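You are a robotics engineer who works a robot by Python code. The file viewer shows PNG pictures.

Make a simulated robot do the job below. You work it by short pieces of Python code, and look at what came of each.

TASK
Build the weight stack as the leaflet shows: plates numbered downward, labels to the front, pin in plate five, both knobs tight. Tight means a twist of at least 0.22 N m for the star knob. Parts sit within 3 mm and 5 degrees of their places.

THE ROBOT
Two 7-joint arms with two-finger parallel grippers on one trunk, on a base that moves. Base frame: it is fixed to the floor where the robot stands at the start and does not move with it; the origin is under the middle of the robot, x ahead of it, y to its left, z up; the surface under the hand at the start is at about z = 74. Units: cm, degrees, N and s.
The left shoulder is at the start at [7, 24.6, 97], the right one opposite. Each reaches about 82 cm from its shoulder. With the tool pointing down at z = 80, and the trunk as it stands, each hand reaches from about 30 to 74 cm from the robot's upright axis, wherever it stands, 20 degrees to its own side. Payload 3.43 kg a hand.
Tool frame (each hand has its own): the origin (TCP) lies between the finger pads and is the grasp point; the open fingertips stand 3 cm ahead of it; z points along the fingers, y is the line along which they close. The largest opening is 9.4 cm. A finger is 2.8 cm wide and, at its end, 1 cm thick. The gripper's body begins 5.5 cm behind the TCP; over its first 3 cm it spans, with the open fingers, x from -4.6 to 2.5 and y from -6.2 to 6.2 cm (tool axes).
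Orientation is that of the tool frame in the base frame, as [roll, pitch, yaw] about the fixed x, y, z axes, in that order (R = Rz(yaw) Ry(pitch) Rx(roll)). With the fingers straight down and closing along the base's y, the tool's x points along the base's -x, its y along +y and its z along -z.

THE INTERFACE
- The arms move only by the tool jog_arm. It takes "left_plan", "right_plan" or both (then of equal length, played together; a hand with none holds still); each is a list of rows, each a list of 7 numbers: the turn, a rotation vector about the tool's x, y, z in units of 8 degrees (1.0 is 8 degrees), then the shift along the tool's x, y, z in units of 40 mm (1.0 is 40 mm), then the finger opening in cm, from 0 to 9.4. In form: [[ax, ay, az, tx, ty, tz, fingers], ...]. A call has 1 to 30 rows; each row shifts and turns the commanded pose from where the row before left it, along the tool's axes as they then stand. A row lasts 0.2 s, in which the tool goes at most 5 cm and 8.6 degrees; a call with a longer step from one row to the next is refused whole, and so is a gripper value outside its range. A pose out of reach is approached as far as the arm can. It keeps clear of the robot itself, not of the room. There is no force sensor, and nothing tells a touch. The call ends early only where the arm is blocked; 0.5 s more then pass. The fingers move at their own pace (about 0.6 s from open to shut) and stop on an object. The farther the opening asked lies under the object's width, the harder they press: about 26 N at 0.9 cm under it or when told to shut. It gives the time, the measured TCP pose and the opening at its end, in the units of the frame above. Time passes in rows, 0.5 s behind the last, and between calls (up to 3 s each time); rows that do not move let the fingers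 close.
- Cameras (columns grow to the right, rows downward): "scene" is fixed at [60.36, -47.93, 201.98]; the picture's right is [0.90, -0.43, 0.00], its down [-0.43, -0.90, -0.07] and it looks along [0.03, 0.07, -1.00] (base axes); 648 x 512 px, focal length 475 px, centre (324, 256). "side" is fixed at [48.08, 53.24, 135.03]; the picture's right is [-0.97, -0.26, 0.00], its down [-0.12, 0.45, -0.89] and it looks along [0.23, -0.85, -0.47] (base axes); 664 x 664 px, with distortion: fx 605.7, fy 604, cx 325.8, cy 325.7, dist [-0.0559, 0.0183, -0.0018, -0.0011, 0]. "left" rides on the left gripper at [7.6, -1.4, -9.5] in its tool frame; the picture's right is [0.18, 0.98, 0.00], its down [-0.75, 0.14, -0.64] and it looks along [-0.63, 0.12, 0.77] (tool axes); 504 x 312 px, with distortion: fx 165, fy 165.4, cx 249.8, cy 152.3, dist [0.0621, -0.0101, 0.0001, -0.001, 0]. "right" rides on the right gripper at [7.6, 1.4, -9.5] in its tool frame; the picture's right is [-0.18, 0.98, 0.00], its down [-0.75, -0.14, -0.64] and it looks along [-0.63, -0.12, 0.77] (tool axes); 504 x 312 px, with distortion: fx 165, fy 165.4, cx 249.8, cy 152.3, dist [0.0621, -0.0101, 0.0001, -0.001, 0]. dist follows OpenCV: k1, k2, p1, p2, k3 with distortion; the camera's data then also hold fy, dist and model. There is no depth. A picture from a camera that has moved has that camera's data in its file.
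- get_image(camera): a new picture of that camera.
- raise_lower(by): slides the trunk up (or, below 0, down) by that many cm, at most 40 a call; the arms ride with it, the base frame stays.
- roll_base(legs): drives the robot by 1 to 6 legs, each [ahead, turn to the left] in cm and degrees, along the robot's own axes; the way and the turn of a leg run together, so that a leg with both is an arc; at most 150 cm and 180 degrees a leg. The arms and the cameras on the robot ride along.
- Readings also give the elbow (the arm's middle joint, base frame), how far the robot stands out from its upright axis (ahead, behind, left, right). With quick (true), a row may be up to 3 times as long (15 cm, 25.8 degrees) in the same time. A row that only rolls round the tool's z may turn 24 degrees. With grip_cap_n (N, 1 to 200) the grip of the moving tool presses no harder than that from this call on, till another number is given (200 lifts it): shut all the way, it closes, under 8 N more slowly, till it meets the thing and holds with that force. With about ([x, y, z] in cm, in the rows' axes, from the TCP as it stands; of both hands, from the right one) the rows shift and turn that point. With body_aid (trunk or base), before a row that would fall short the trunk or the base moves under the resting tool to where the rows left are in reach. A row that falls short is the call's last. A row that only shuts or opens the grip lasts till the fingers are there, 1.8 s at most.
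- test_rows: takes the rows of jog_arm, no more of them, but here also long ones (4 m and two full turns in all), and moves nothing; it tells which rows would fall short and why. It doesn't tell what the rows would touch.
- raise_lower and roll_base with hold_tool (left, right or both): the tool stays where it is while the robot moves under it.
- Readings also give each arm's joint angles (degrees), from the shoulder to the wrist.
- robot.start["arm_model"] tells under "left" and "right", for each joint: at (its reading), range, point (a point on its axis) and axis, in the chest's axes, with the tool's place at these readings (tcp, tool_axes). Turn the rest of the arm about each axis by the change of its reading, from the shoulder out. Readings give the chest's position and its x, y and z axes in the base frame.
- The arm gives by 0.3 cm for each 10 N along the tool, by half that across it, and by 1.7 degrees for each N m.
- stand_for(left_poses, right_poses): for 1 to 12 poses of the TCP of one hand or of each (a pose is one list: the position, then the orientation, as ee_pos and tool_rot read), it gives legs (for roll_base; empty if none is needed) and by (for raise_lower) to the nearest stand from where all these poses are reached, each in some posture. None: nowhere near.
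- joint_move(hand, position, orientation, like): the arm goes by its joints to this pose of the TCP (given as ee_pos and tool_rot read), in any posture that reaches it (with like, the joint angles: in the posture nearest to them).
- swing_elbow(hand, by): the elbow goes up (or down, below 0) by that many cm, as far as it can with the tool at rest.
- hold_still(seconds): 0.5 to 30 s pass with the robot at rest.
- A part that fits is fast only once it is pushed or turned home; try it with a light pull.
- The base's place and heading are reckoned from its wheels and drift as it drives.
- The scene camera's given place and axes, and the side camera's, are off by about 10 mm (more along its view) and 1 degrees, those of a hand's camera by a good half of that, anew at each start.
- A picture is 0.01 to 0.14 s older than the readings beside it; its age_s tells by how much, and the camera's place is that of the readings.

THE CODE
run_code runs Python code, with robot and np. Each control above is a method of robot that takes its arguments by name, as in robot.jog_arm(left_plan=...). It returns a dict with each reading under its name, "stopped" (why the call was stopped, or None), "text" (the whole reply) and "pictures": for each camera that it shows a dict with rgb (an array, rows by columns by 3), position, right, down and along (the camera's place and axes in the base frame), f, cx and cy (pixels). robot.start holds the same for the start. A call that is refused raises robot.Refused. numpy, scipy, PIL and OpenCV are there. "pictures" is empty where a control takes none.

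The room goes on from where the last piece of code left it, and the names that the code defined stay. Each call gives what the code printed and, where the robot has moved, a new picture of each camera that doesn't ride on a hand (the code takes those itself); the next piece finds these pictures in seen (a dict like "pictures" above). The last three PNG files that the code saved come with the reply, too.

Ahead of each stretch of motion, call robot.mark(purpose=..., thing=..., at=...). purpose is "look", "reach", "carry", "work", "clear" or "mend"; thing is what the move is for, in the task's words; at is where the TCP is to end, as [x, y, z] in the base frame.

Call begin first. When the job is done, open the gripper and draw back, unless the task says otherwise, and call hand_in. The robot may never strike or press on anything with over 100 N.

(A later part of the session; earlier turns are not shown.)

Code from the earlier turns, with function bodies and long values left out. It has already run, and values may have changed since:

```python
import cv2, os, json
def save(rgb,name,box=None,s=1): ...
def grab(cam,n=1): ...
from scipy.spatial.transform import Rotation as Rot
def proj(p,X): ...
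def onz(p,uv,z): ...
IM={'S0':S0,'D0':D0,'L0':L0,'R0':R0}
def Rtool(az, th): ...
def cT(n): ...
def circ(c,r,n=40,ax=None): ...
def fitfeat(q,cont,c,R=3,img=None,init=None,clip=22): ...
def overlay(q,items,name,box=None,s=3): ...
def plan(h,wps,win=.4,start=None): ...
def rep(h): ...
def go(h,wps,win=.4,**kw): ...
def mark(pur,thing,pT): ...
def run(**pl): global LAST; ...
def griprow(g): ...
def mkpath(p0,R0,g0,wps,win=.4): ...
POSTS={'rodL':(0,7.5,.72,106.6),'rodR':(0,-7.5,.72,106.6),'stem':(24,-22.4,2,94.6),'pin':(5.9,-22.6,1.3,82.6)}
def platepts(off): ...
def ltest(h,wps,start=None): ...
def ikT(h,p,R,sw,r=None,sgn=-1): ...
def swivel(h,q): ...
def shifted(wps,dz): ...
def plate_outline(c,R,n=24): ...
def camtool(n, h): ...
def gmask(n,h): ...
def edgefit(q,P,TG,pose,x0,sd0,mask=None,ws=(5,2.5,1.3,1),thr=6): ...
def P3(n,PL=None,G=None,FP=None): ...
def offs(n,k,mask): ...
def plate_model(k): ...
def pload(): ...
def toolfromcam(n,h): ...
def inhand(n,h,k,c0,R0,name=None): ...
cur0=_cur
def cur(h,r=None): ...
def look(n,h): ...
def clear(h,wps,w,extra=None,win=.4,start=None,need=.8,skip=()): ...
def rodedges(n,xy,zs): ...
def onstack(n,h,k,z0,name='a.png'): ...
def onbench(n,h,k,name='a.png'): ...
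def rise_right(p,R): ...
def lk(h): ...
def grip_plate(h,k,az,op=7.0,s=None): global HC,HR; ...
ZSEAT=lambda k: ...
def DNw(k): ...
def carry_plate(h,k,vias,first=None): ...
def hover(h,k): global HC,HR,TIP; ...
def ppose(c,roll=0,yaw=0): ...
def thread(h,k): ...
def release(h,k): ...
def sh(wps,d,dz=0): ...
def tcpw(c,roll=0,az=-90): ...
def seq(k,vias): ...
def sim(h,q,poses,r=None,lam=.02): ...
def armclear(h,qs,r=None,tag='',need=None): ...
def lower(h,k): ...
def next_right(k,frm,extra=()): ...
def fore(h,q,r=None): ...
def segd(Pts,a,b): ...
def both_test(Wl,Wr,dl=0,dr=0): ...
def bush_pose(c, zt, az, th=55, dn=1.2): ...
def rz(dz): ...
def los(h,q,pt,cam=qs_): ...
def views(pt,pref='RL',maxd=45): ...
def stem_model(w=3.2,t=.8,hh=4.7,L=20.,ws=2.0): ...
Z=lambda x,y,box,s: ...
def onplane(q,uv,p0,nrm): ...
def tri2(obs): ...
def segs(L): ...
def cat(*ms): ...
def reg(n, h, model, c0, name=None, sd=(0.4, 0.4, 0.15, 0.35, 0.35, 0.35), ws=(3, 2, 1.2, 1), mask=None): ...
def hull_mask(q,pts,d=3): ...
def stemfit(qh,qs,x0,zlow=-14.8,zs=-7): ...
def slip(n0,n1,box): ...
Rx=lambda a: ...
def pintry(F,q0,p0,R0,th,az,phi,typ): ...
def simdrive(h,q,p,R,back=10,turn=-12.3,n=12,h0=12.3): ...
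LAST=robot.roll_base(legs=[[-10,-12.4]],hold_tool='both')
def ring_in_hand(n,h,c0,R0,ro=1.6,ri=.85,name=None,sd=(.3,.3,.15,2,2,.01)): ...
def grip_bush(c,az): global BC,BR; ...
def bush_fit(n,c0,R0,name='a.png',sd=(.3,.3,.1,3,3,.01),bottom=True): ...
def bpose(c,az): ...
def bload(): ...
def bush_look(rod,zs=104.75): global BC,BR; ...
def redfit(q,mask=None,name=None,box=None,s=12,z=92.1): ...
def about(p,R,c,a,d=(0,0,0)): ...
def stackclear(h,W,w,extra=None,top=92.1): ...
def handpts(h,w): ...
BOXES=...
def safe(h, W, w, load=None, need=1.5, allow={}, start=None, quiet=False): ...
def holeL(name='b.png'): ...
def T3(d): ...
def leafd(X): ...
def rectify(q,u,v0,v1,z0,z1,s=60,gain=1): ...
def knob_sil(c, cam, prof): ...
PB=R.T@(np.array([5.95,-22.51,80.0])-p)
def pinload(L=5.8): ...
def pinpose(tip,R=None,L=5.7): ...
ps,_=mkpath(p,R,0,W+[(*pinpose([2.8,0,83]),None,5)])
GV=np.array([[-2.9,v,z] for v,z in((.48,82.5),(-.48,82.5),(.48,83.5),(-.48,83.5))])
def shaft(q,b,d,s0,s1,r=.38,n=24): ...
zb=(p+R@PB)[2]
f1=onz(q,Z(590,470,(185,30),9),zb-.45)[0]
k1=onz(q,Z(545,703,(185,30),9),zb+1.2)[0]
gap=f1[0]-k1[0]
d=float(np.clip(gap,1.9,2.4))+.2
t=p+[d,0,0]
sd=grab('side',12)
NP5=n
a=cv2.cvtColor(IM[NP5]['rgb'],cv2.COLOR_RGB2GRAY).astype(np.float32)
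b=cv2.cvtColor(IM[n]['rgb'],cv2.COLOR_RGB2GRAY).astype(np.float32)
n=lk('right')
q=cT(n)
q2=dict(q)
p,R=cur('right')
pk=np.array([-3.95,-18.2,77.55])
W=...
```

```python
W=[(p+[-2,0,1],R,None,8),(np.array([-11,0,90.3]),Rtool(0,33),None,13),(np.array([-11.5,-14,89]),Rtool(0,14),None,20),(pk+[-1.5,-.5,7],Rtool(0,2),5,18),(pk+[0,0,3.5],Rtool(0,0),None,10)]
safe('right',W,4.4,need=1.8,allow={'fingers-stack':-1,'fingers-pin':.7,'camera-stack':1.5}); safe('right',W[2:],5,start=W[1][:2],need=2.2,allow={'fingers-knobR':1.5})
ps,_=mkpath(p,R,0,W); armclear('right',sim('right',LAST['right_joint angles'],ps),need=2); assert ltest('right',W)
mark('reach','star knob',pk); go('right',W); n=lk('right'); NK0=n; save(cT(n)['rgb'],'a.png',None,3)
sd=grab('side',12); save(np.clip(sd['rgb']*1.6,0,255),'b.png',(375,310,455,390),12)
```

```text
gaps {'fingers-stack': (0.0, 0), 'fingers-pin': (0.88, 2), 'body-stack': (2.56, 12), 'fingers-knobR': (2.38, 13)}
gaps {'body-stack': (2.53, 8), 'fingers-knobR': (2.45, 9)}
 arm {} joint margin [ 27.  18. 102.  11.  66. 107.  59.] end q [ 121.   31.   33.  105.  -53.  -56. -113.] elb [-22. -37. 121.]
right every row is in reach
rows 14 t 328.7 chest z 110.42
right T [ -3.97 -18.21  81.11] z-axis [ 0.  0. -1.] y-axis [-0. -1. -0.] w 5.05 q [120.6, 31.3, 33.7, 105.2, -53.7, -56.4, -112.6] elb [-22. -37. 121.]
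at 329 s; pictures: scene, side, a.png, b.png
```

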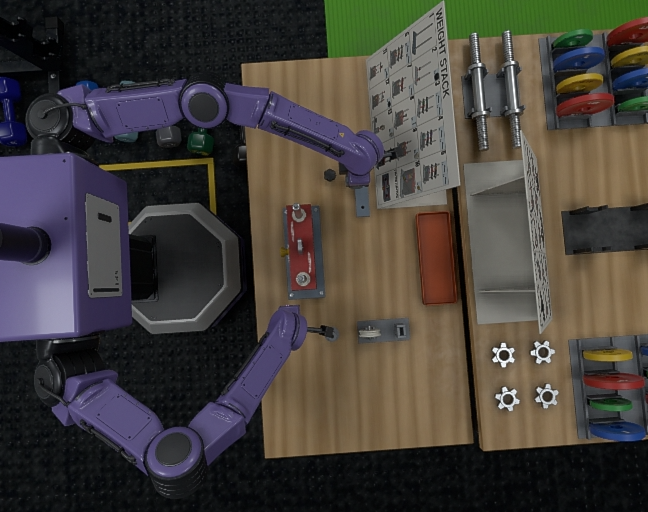

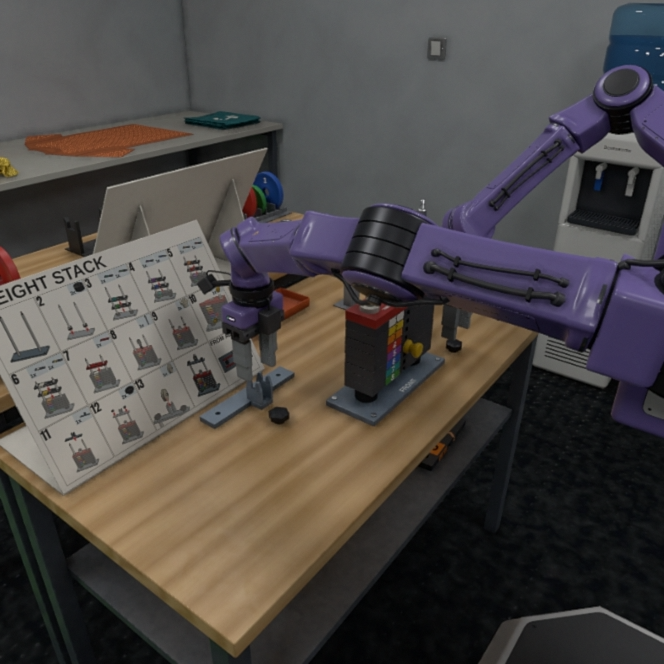

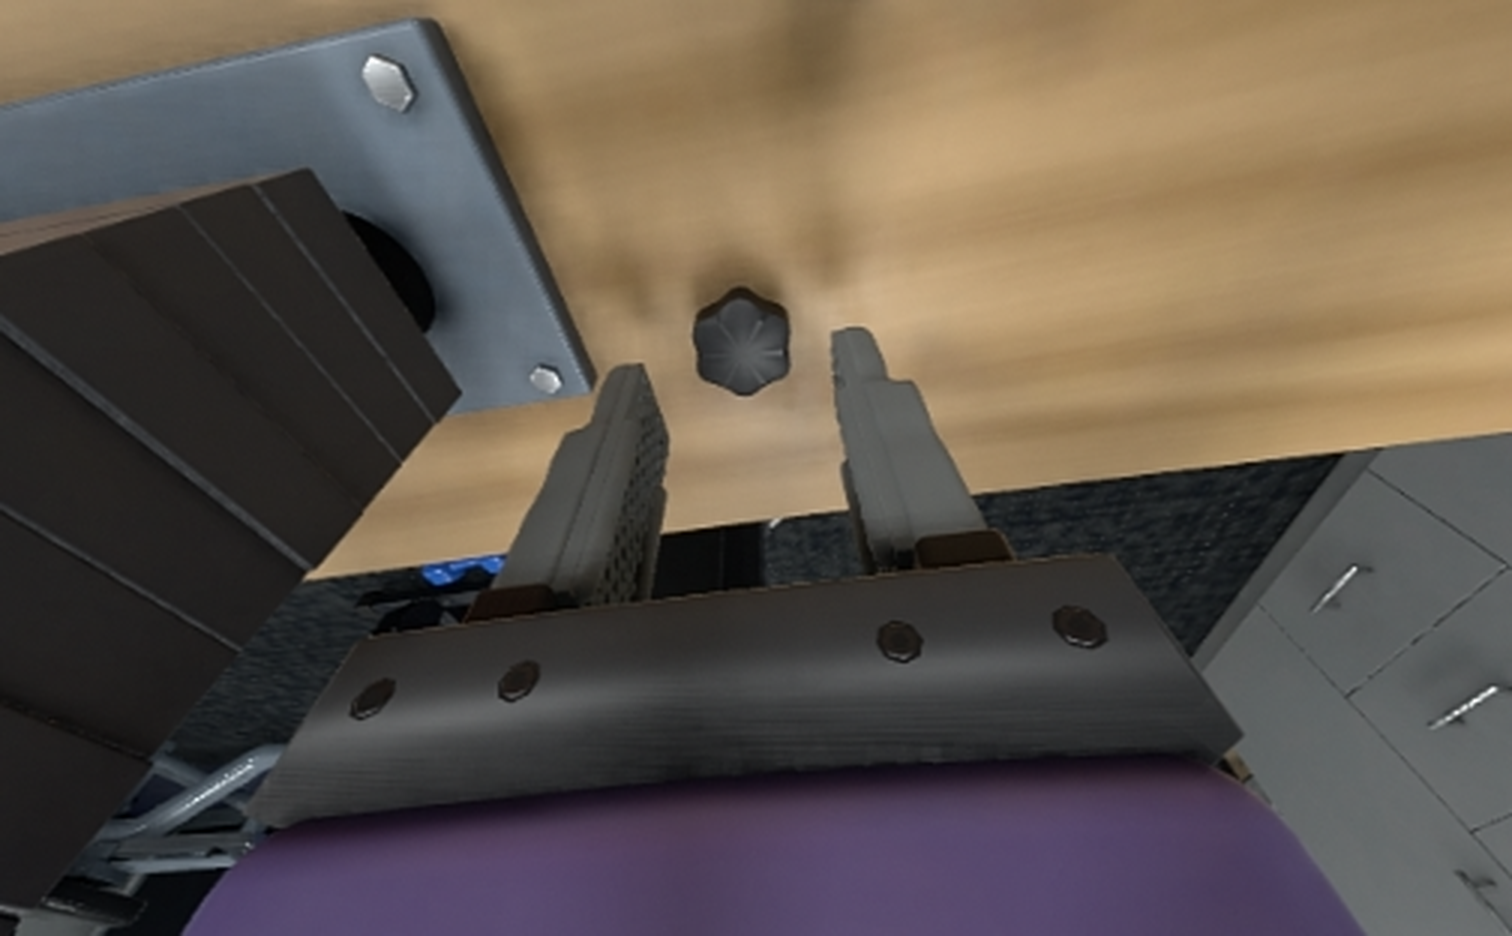

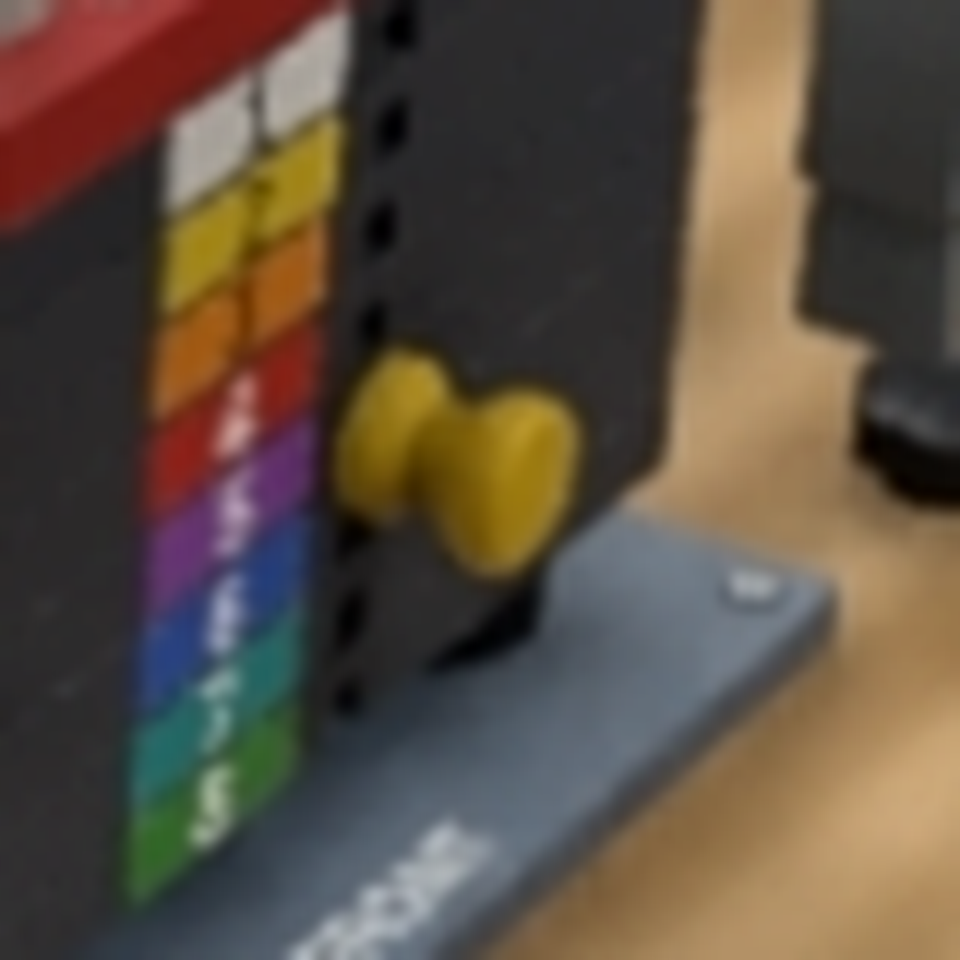

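```python
import inspect
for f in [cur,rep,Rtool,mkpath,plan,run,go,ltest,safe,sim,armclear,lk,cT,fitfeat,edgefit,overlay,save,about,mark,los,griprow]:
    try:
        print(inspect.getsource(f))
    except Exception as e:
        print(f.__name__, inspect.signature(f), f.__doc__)
print(BOXES); print(POSTS)
rep('left'); rep('right')
```

```text
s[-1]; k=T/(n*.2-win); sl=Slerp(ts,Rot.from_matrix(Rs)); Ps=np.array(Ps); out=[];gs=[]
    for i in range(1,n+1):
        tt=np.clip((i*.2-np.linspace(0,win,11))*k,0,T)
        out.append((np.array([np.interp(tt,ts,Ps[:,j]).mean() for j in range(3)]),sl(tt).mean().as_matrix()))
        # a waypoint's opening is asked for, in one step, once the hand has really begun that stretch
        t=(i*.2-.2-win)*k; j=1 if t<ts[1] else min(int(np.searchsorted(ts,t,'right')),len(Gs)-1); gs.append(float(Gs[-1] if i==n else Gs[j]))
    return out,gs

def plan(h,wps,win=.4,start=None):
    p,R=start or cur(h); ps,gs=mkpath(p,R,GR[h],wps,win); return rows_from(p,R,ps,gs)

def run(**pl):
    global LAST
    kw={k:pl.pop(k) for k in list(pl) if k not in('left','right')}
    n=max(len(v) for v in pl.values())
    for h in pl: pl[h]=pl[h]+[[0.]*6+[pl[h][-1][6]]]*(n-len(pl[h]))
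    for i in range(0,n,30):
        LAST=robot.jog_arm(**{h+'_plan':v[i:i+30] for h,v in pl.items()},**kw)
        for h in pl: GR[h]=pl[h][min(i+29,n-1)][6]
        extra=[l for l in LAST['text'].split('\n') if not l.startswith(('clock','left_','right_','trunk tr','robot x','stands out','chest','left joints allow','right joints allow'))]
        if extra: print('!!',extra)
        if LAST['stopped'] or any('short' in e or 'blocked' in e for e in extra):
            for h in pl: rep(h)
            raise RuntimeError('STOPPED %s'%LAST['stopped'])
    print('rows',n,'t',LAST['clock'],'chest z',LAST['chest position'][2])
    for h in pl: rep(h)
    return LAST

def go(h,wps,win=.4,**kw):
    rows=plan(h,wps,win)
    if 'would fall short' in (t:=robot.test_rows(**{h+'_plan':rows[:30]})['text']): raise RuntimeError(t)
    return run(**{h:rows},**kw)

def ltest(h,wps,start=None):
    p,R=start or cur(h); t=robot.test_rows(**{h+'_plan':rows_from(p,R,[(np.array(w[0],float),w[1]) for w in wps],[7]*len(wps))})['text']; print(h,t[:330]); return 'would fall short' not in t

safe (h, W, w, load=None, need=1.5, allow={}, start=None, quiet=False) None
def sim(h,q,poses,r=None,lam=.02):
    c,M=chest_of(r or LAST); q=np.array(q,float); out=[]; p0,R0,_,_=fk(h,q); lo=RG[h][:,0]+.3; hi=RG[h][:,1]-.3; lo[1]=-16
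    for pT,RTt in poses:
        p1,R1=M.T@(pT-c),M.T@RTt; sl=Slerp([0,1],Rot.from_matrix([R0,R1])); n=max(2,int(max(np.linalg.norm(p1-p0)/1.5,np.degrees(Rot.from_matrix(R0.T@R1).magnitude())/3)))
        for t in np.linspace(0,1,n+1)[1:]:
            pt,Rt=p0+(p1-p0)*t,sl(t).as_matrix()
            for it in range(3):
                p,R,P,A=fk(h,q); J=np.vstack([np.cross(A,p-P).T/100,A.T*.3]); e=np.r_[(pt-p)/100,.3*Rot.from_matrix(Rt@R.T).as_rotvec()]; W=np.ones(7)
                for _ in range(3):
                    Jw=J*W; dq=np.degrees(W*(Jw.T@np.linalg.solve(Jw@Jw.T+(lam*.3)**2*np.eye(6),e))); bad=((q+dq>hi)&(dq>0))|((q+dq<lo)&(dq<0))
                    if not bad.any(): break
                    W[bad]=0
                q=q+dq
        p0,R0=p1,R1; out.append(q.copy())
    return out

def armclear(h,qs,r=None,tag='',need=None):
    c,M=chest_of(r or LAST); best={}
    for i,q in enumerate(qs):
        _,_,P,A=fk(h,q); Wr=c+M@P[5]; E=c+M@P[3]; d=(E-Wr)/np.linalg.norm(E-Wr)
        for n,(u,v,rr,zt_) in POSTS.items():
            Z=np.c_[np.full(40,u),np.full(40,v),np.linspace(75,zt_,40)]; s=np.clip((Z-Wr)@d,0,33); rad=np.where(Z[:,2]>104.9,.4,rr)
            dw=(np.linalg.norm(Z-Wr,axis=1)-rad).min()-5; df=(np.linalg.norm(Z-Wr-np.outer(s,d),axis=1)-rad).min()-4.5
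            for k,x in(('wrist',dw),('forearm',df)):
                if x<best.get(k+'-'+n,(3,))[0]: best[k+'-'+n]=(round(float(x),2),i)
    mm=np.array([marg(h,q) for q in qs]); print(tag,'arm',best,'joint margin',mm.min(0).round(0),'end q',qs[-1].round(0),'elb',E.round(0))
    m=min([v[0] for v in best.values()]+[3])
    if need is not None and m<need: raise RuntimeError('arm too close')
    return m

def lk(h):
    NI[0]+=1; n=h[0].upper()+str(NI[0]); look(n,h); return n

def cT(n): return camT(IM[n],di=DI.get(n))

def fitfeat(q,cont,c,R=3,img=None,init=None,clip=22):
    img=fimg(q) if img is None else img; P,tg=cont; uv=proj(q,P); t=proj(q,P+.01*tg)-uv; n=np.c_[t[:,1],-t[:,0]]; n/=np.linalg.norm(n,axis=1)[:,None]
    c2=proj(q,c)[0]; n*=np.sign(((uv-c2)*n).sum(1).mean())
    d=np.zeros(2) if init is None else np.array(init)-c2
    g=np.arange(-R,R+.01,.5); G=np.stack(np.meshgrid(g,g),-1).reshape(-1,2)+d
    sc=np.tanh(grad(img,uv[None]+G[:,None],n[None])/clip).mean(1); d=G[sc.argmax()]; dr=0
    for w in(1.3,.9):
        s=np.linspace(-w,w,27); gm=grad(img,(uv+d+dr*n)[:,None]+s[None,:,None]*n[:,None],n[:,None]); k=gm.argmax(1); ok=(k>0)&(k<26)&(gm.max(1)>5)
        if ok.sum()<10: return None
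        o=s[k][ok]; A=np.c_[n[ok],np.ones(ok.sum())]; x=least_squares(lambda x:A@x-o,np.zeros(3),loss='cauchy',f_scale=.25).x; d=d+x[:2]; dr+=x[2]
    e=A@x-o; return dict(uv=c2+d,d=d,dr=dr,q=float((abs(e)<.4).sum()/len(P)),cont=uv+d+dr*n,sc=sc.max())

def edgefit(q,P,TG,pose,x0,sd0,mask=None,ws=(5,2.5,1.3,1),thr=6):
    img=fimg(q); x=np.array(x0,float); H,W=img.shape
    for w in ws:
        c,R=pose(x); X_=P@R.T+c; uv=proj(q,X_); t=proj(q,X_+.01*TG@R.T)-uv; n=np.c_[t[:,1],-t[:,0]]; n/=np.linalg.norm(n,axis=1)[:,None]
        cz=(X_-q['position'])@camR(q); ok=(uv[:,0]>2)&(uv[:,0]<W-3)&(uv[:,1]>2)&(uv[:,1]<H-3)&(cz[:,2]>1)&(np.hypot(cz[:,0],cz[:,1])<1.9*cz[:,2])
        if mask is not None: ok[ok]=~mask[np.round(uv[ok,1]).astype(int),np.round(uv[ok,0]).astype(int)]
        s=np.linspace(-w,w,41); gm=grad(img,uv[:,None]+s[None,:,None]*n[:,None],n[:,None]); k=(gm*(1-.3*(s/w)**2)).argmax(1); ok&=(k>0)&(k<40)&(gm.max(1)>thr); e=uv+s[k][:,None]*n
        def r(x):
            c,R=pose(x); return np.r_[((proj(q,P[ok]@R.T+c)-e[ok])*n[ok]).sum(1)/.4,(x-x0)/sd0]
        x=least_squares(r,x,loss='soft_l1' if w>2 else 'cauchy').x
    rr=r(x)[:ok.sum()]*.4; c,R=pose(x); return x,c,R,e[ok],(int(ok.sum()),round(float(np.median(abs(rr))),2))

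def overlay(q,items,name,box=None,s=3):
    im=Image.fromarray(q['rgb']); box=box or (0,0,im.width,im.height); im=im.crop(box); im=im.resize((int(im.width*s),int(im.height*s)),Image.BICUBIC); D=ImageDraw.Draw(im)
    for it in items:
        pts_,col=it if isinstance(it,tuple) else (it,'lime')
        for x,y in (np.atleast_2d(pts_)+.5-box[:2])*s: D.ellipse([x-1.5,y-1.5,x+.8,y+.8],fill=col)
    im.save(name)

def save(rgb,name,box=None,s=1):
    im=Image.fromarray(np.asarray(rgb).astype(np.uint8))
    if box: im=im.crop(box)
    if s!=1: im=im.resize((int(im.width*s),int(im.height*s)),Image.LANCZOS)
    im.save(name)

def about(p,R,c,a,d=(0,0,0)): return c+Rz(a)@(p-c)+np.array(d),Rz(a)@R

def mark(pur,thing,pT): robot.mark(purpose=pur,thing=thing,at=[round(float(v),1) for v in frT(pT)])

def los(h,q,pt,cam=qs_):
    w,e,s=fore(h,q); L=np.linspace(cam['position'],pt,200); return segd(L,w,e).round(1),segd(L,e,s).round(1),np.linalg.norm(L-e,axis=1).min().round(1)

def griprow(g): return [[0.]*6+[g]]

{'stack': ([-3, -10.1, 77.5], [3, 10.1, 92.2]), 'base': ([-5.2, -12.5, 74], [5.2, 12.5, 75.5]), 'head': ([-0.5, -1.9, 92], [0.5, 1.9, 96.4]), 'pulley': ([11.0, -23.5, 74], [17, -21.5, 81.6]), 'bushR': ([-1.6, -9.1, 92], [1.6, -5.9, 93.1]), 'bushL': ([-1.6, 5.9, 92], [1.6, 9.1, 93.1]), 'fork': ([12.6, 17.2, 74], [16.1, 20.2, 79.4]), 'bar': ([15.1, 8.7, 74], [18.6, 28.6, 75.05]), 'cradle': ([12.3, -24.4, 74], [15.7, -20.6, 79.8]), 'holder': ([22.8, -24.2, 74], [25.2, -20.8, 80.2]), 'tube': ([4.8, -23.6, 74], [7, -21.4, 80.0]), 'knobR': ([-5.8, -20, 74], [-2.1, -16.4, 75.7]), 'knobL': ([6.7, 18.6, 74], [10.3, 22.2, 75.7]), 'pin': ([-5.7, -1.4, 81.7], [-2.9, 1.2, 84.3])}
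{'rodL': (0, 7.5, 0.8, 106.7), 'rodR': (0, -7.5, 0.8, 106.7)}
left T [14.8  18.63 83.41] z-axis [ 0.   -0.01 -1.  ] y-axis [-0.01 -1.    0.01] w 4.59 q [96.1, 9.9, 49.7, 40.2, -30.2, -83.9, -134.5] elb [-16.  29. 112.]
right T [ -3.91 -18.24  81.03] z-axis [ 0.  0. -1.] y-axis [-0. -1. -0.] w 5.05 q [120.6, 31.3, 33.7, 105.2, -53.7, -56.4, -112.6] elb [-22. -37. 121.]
at 329 s; pictures: none, as the robot has not moved
```

```python
n=lk('left'); print(n); save(IM[n]['rgb'],'a.png',s=2.5)
s=robot.get_image(camera='scene')['pictures']['scene']; save(s['rgb'],'b.png',s=1.8)
s=robot.get_image(camera='side')['pictures']['side']; save(s['rgb'],'c.png',s=1.5)
```

```text
<lambda> (c, R, off)
L109
at 329 s; pictures: a.png, b.png, c.png
```

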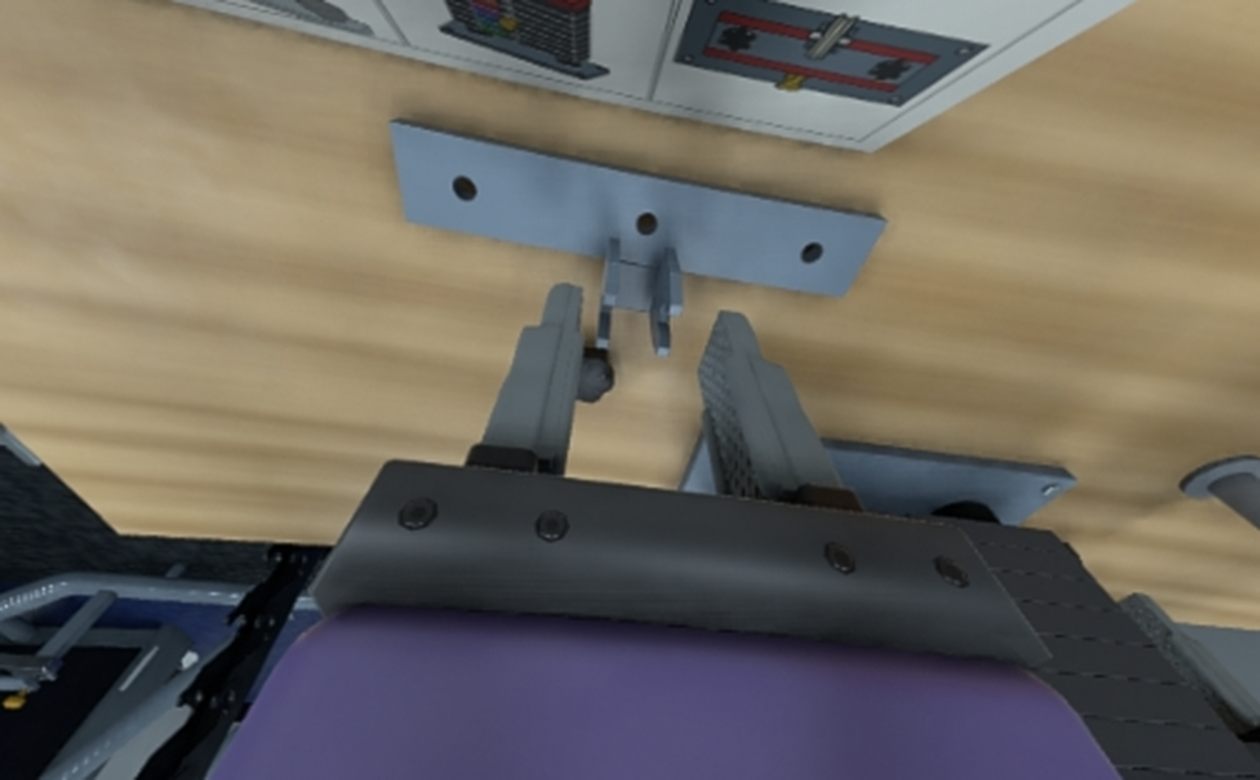

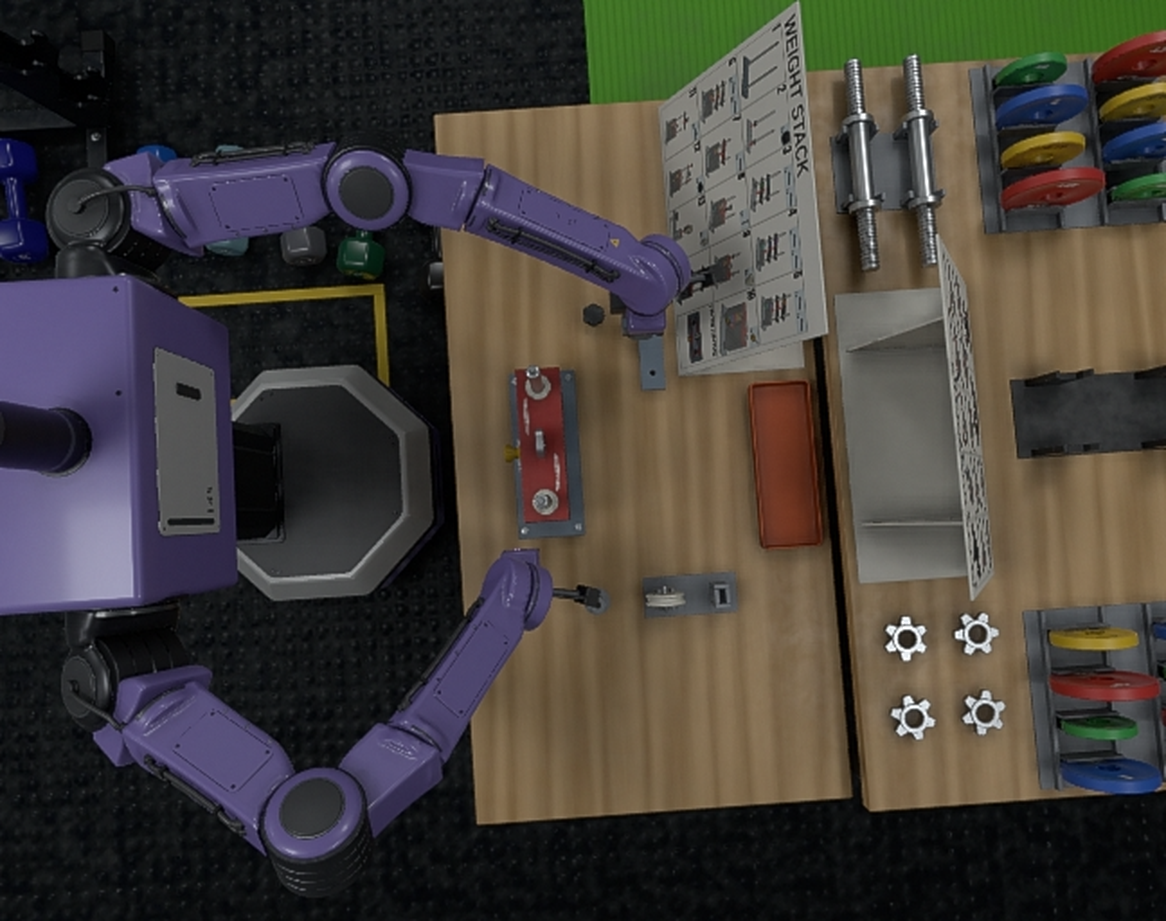

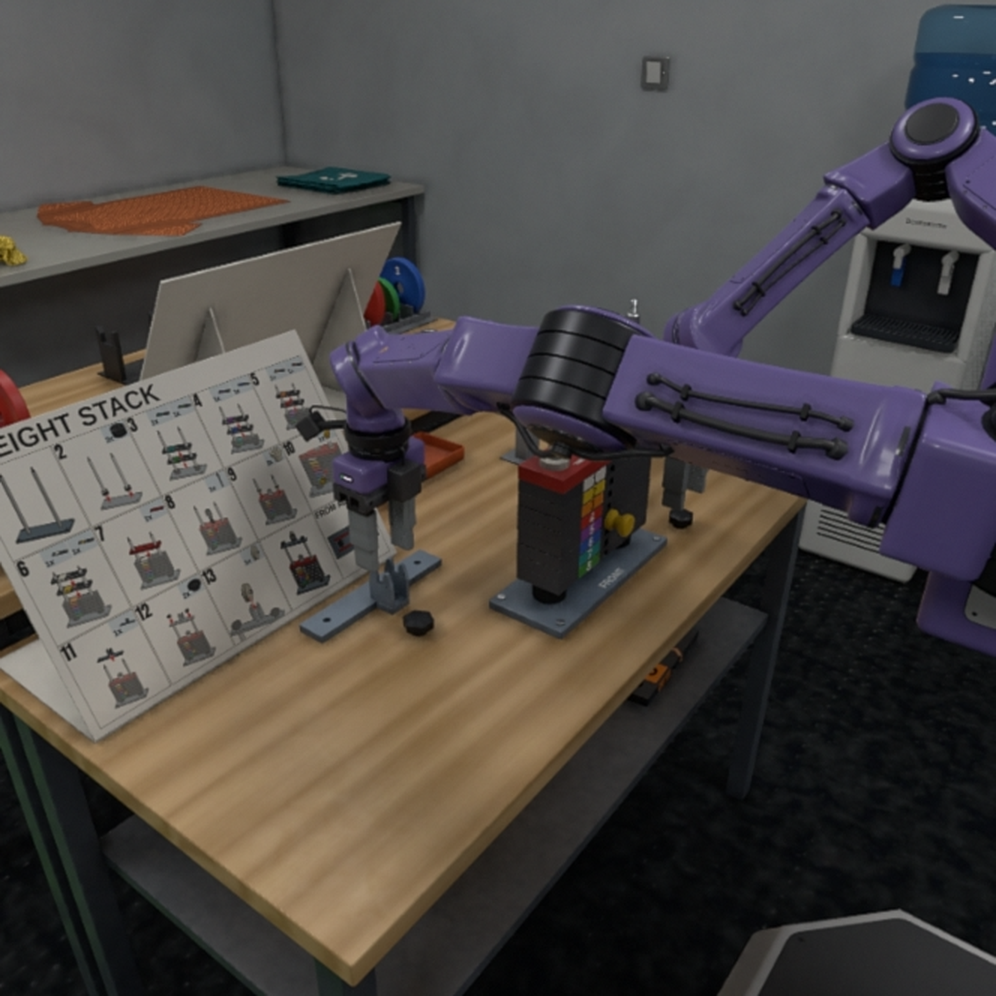

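```python
q=cT('L109'); H=[]
for c in ([16.97,26.15,75.03],[16.89,18.65,75.03],[16.81,11.15,75.03]):
    f=fitfeat(q,circ(np.array(c),.45),np.array(c),R=3)
    print(c,onz(q,f['uv'],75.03).round(2),round(f['dr'],2),f['q']); H.append(onz(q,f['uv'],75.03))
H=np.array(H).reshape(3,3); print('yaw',np.degrees(np.arctan2(-(H[0,0]-H[2,0]),H[0,1]-H[2,1])),'len',np.linalg.norm(H[0]-H[2]))
p,R=cur('left'); print(p,Rot.from_matrix(Rtool(0,0).T@R).as_rotvec(degrees=True))
p,R=cur0('left'); print(p,Rot.from_matrix(Rtool(0,0).T@R).as_rotvec(degrees=True))
print(q['position'])
save(IM['L109']['rgb'],'a.png',box=(230,0,400,70),s=7)
```

```text
[16.97, 26.15, 75.03] [[16.84 26.19 75.03]] -0.18 1.0
[16.89, 18.65, 75.03] [[16.75 18.65 75.03]] -0.1 1.0
[16.81, 11.15, 75.03] [[16.68 11.11 75.03]] -0.13 1.0
yaw -0.5993478817916165 len 15.074853927674017
[14.76 18.64 83.37] [-0.3   0.08  0.81]
[14.8  18.63 83.41] [-0.3   0.2   0.73]
[22.56 20.59 93.17]
at 329 s; pictures: a.png
```

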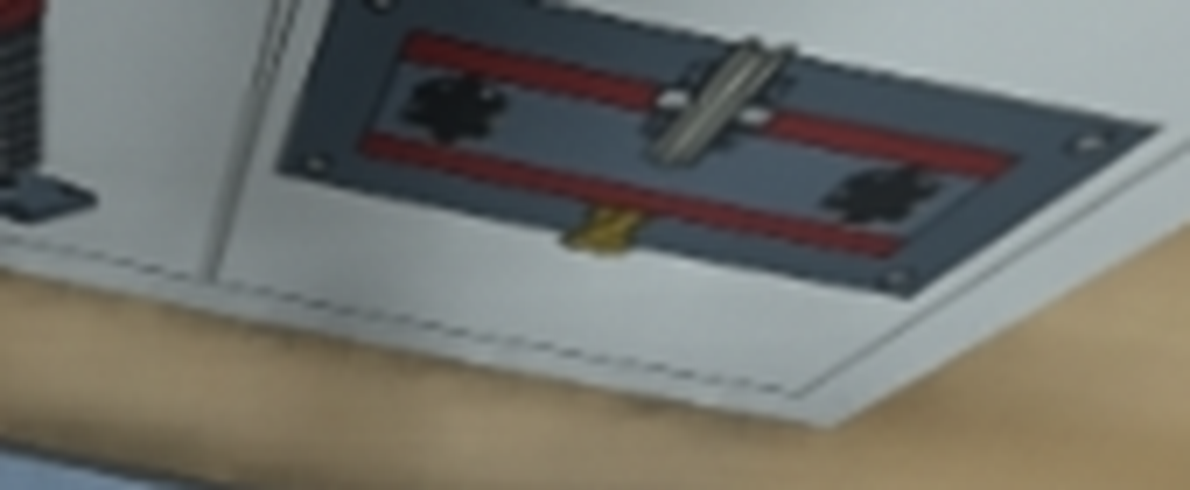

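```python
pc=np.array([14.75,18.66,78.6]); Rc=Rtool(-.6,0)
W=[(pc,Rc,None,8)]
sv={k:BOXES.pop(k) for k in('fork','bar')}
safe('left',W,4.6,need=1.0)
mark('reach','crossbar',pc)
go('left',W)
n=lk('left'); NC1=n; print(n); save(IM[n]['rgb'],'a.png',s=2.5)
```

```text
gaps {'fingers-table': (1.6, 4)}
rows 5 t 330.1 chest z 110.42
left T [14.74 18.76 78.59] z-axis [-0.  0. -1.] y-axis [-0.01 -1.   -0.  ] w 4.59 q [89.4, 6.6, 48.7, 32.8, -30.8, -81.2, -137.5] elb [-16.  27. 108.]
L110
at 330 s; pictures: scene, side, a.png
```

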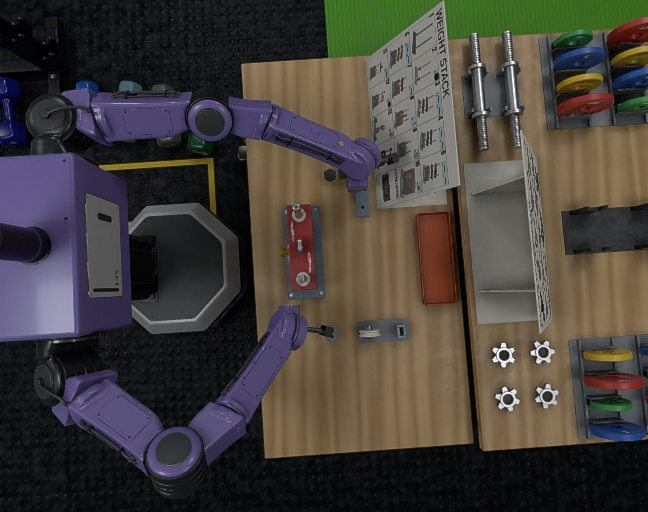

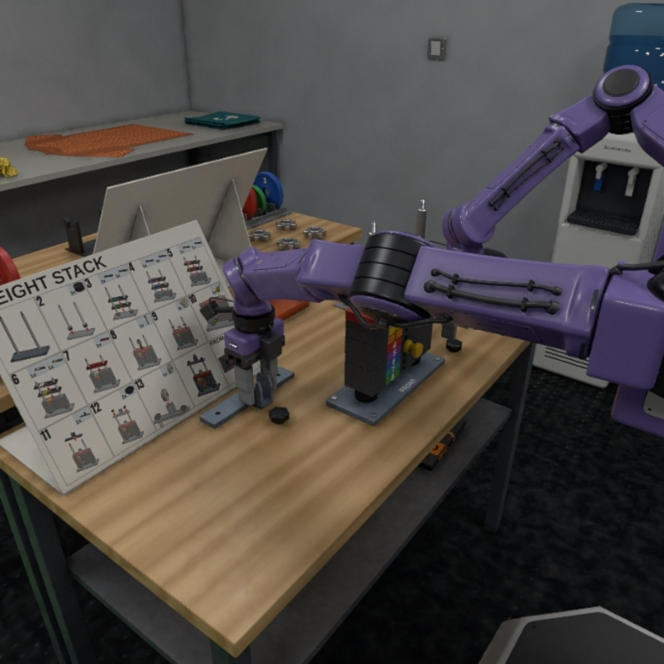

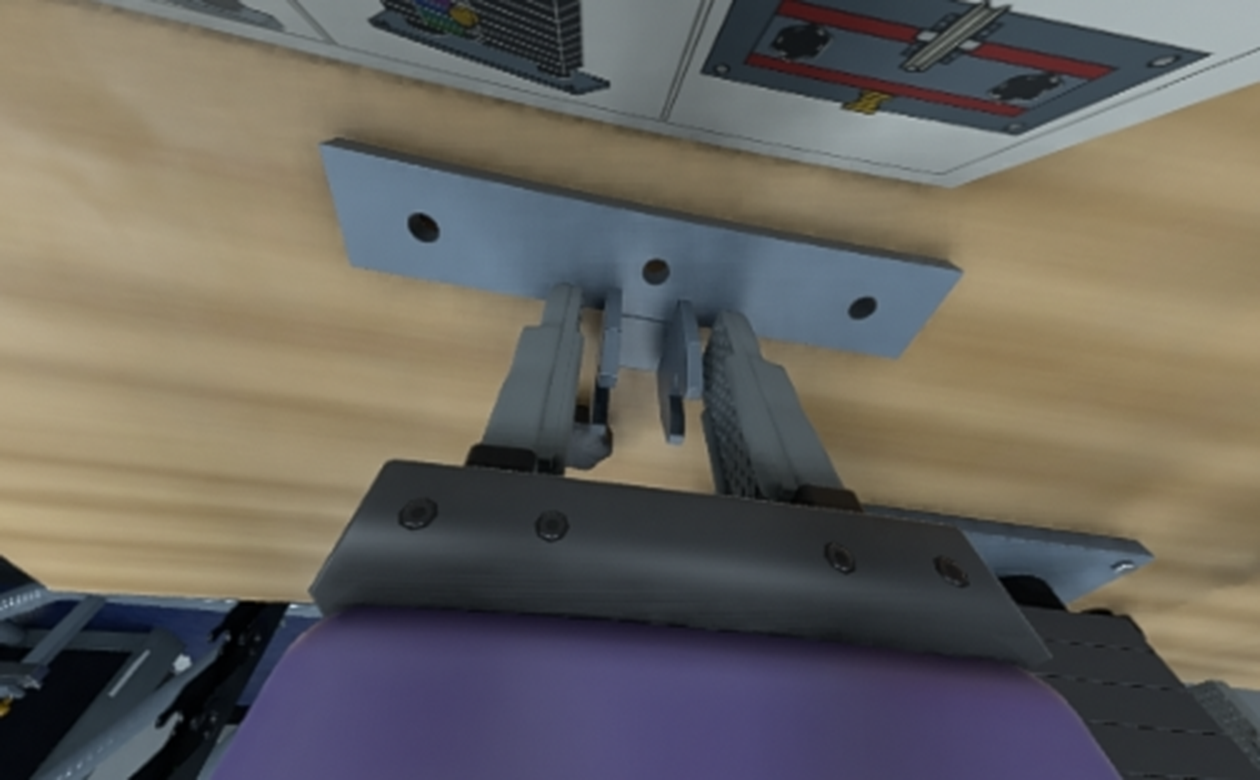

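```python
run(left=griprow(0.),grip_cap_n=200)
n=lk('left'); NC2=n; print(n); save(IM[n]['rgb'],'a.png',s=2.5)
def barholes(n,h='left',zt=3.57,guess=None):
    q=camtool(n,h); out=[]
    for c in (guess if guess is not None else ([2.1,-7.5,zt],[2.1,0,zt],[2.1,7.5,zt])):
        c=np.array(c,float); f=fitfeat(q,circ(c,.45),c,R=4); out.append(onz(q,f['uv'],zt)[0]); print(out[-1].round(2),f['uv'].round(2),round(f['dr'],2),f['q'])
    out=np.array(out); print('len',np.linalg.norm(out[0]-out[2]).round(3),'yaw',np.degrees(np.arctan2(out[0,0]-out[2,0],out[2,1]-out[0,1])).round(2)); return out
h1=barholes(NC1); h2=barholes(NC2)
```

```text
rows 1 t 330.6 chest z 110.41
left T [14.72 18.76 78.6 ] z-axis [-0.01  0.01 -1.  ] y-axis [-0.01 -1.   -0.01] w 3.46 q [89.4, 6.5, 48.7, 32.8, -30.8, -81.3, -137.5] elb [-16.  27. 108.]
L111
[ 2.06 -7.49  3.57] [168.98  90.84] -0.04 1.0
[2.02 0.07 3.57] [261.88 108.5 ] 0.05 1.0
[1.97 7.66 3.57] [344.49 122.89] -0.12 1.0
len 15.156 yaw 0.35
[ 2.06 -7.45  3.57] [169.5   90.95] -0.13 1.0
[2.03 0.1  3.57] [262.29 108.41] 0.0 1.0
[2.   7.7  3.57] [345.06 122.62] -0.1 1.0
len 15.152 yaw 0.22
at 331 s; pictures: scene, side, a.png
```

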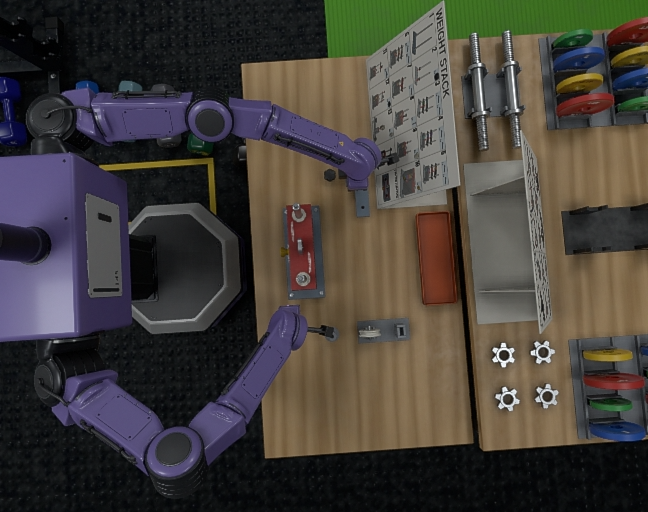

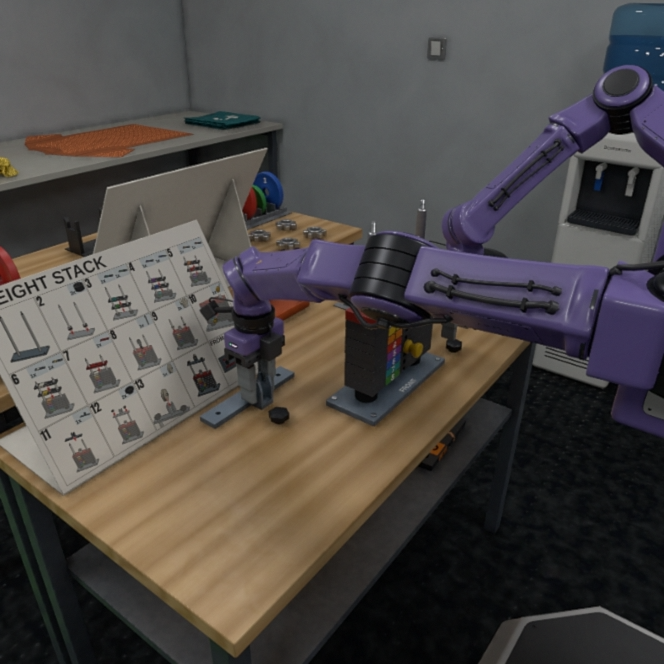

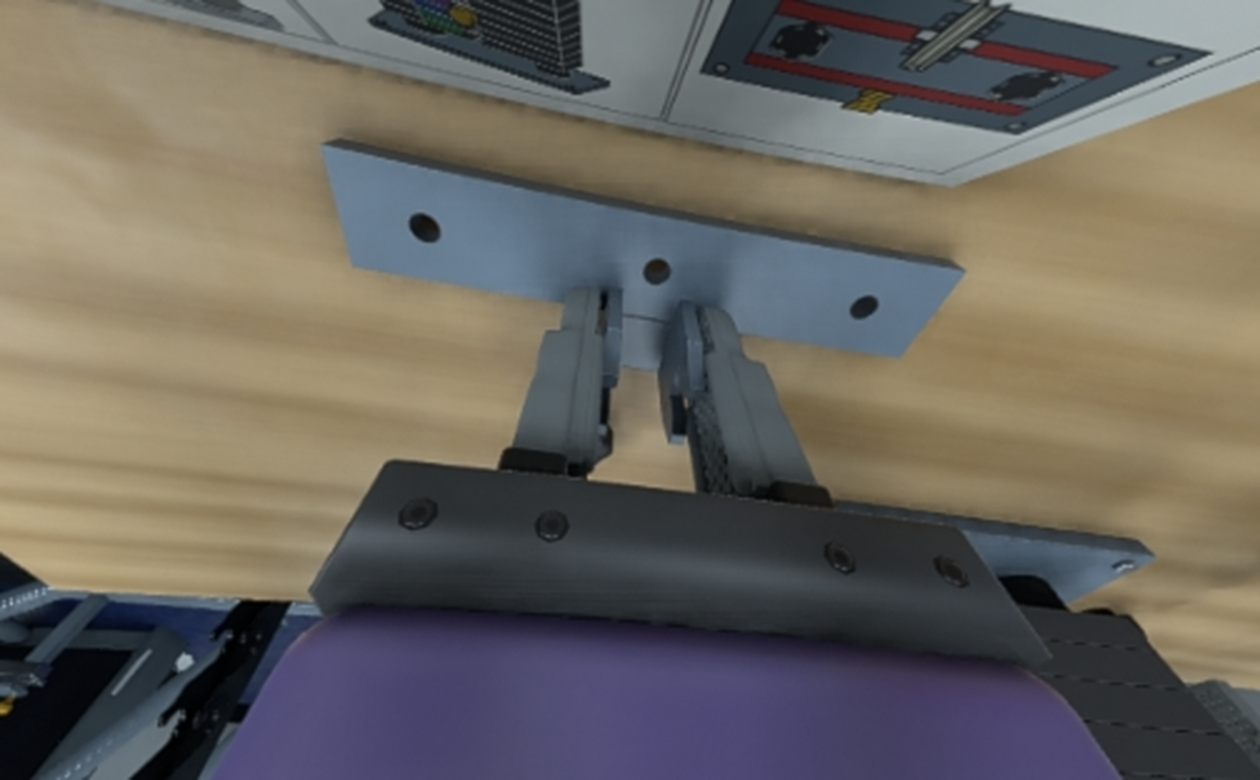

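```python
r=robot.get_image(camera='left'); print({k:v for k,v in r.items() if k not in('pictures','text')}); print(r['text'][:600])
n=lk('left'); NC2=n; print(n); save(IM[n]['rgb'],'a.png',box=(170,80,350,220),s=6)
h2=barholes(NC2)
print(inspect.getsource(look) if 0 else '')
```

```text
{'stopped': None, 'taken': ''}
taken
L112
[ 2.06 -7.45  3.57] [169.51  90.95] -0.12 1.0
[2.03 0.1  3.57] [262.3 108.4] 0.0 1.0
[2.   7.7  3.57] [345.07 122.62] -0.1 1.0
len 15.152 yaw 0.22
at 331 s; pictures: a.png
```

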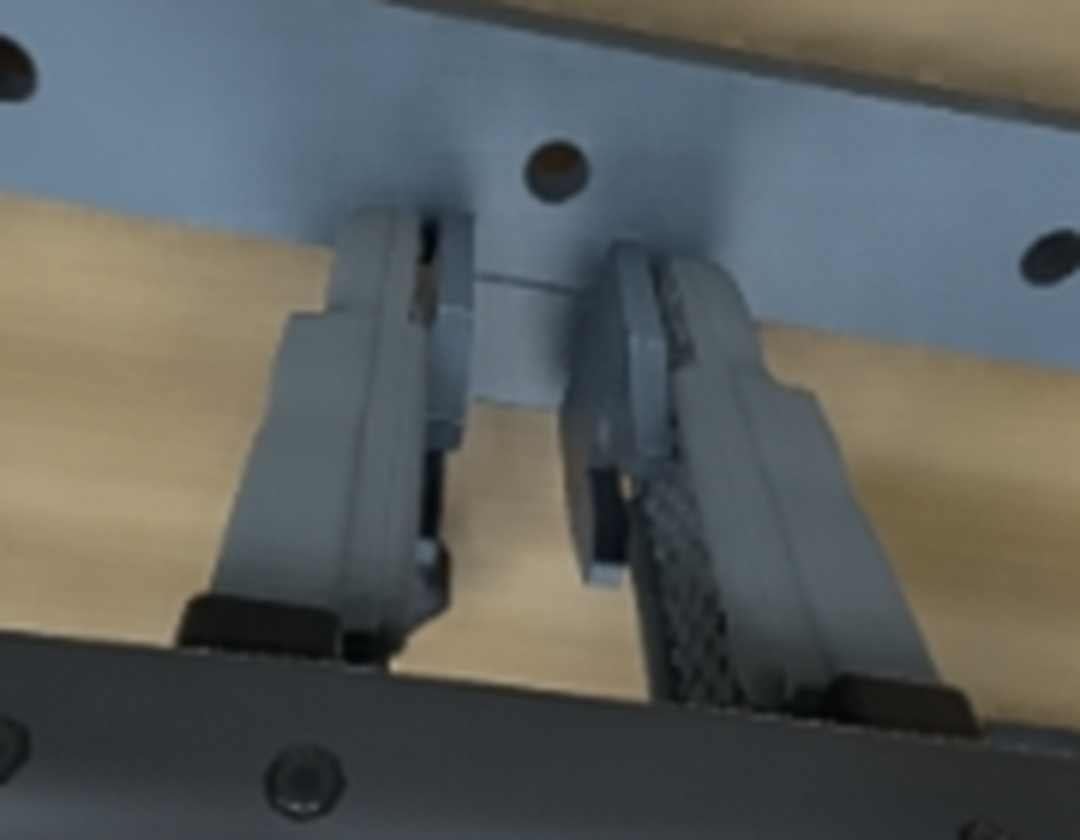

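```python
save(IM[NC1]['rgb'],'a.png',box=(170,80,350,220),s=6)
s=grab('side',6); save(s['rgb'],'b.png',box=(200,330,310,440),s=9)
s0=IM['L109']; save(s0['rgb'],'c.png',box=(200,70,320,170),s=9)
print(LAST['text'])
```

```text
clock: 330.6
left_ee_pos: [80.76, -27.58, 78.6]
left_tool_rot: [-179.7, 0.3, -23.0]
left_width: 3.46
left_joint angles: [89.4, 6.5, 48.7, 32.8, -30.8, -81.3, -137.5]
left_elbow: [55.46, -8.09, 108.17]
right_ee_pos: [49.4, -54.6, 81.11]
right_tool_rot: [-179.8, -0.2, -22.5]
right_width: 5.05
right_joint angles: [120.7, 31.3, 33.8, 105.2, -53.7, -56.4, -112.6]
right_elbow: [25.69, -65.09, 121.27]
left joints allow a turn about the tool's z of: [40.0, -320.0]
trunk travel left (down, up): [-68.4, 15.6]
robot x, y, heading: [12.64, -18.09, -22.5]
stands out: [77.2, 27.2, 33.4, 46.0]
chest position: [12.55, -18.16, 110.41]
chest axes: [[0.9229, -0.3851, -0.0003], [0.3851, 0.9229, -0.0001], [0.0003, -0.0001, 1.0]]
at 331 s; pictures: a.png, b.png, c.png
```

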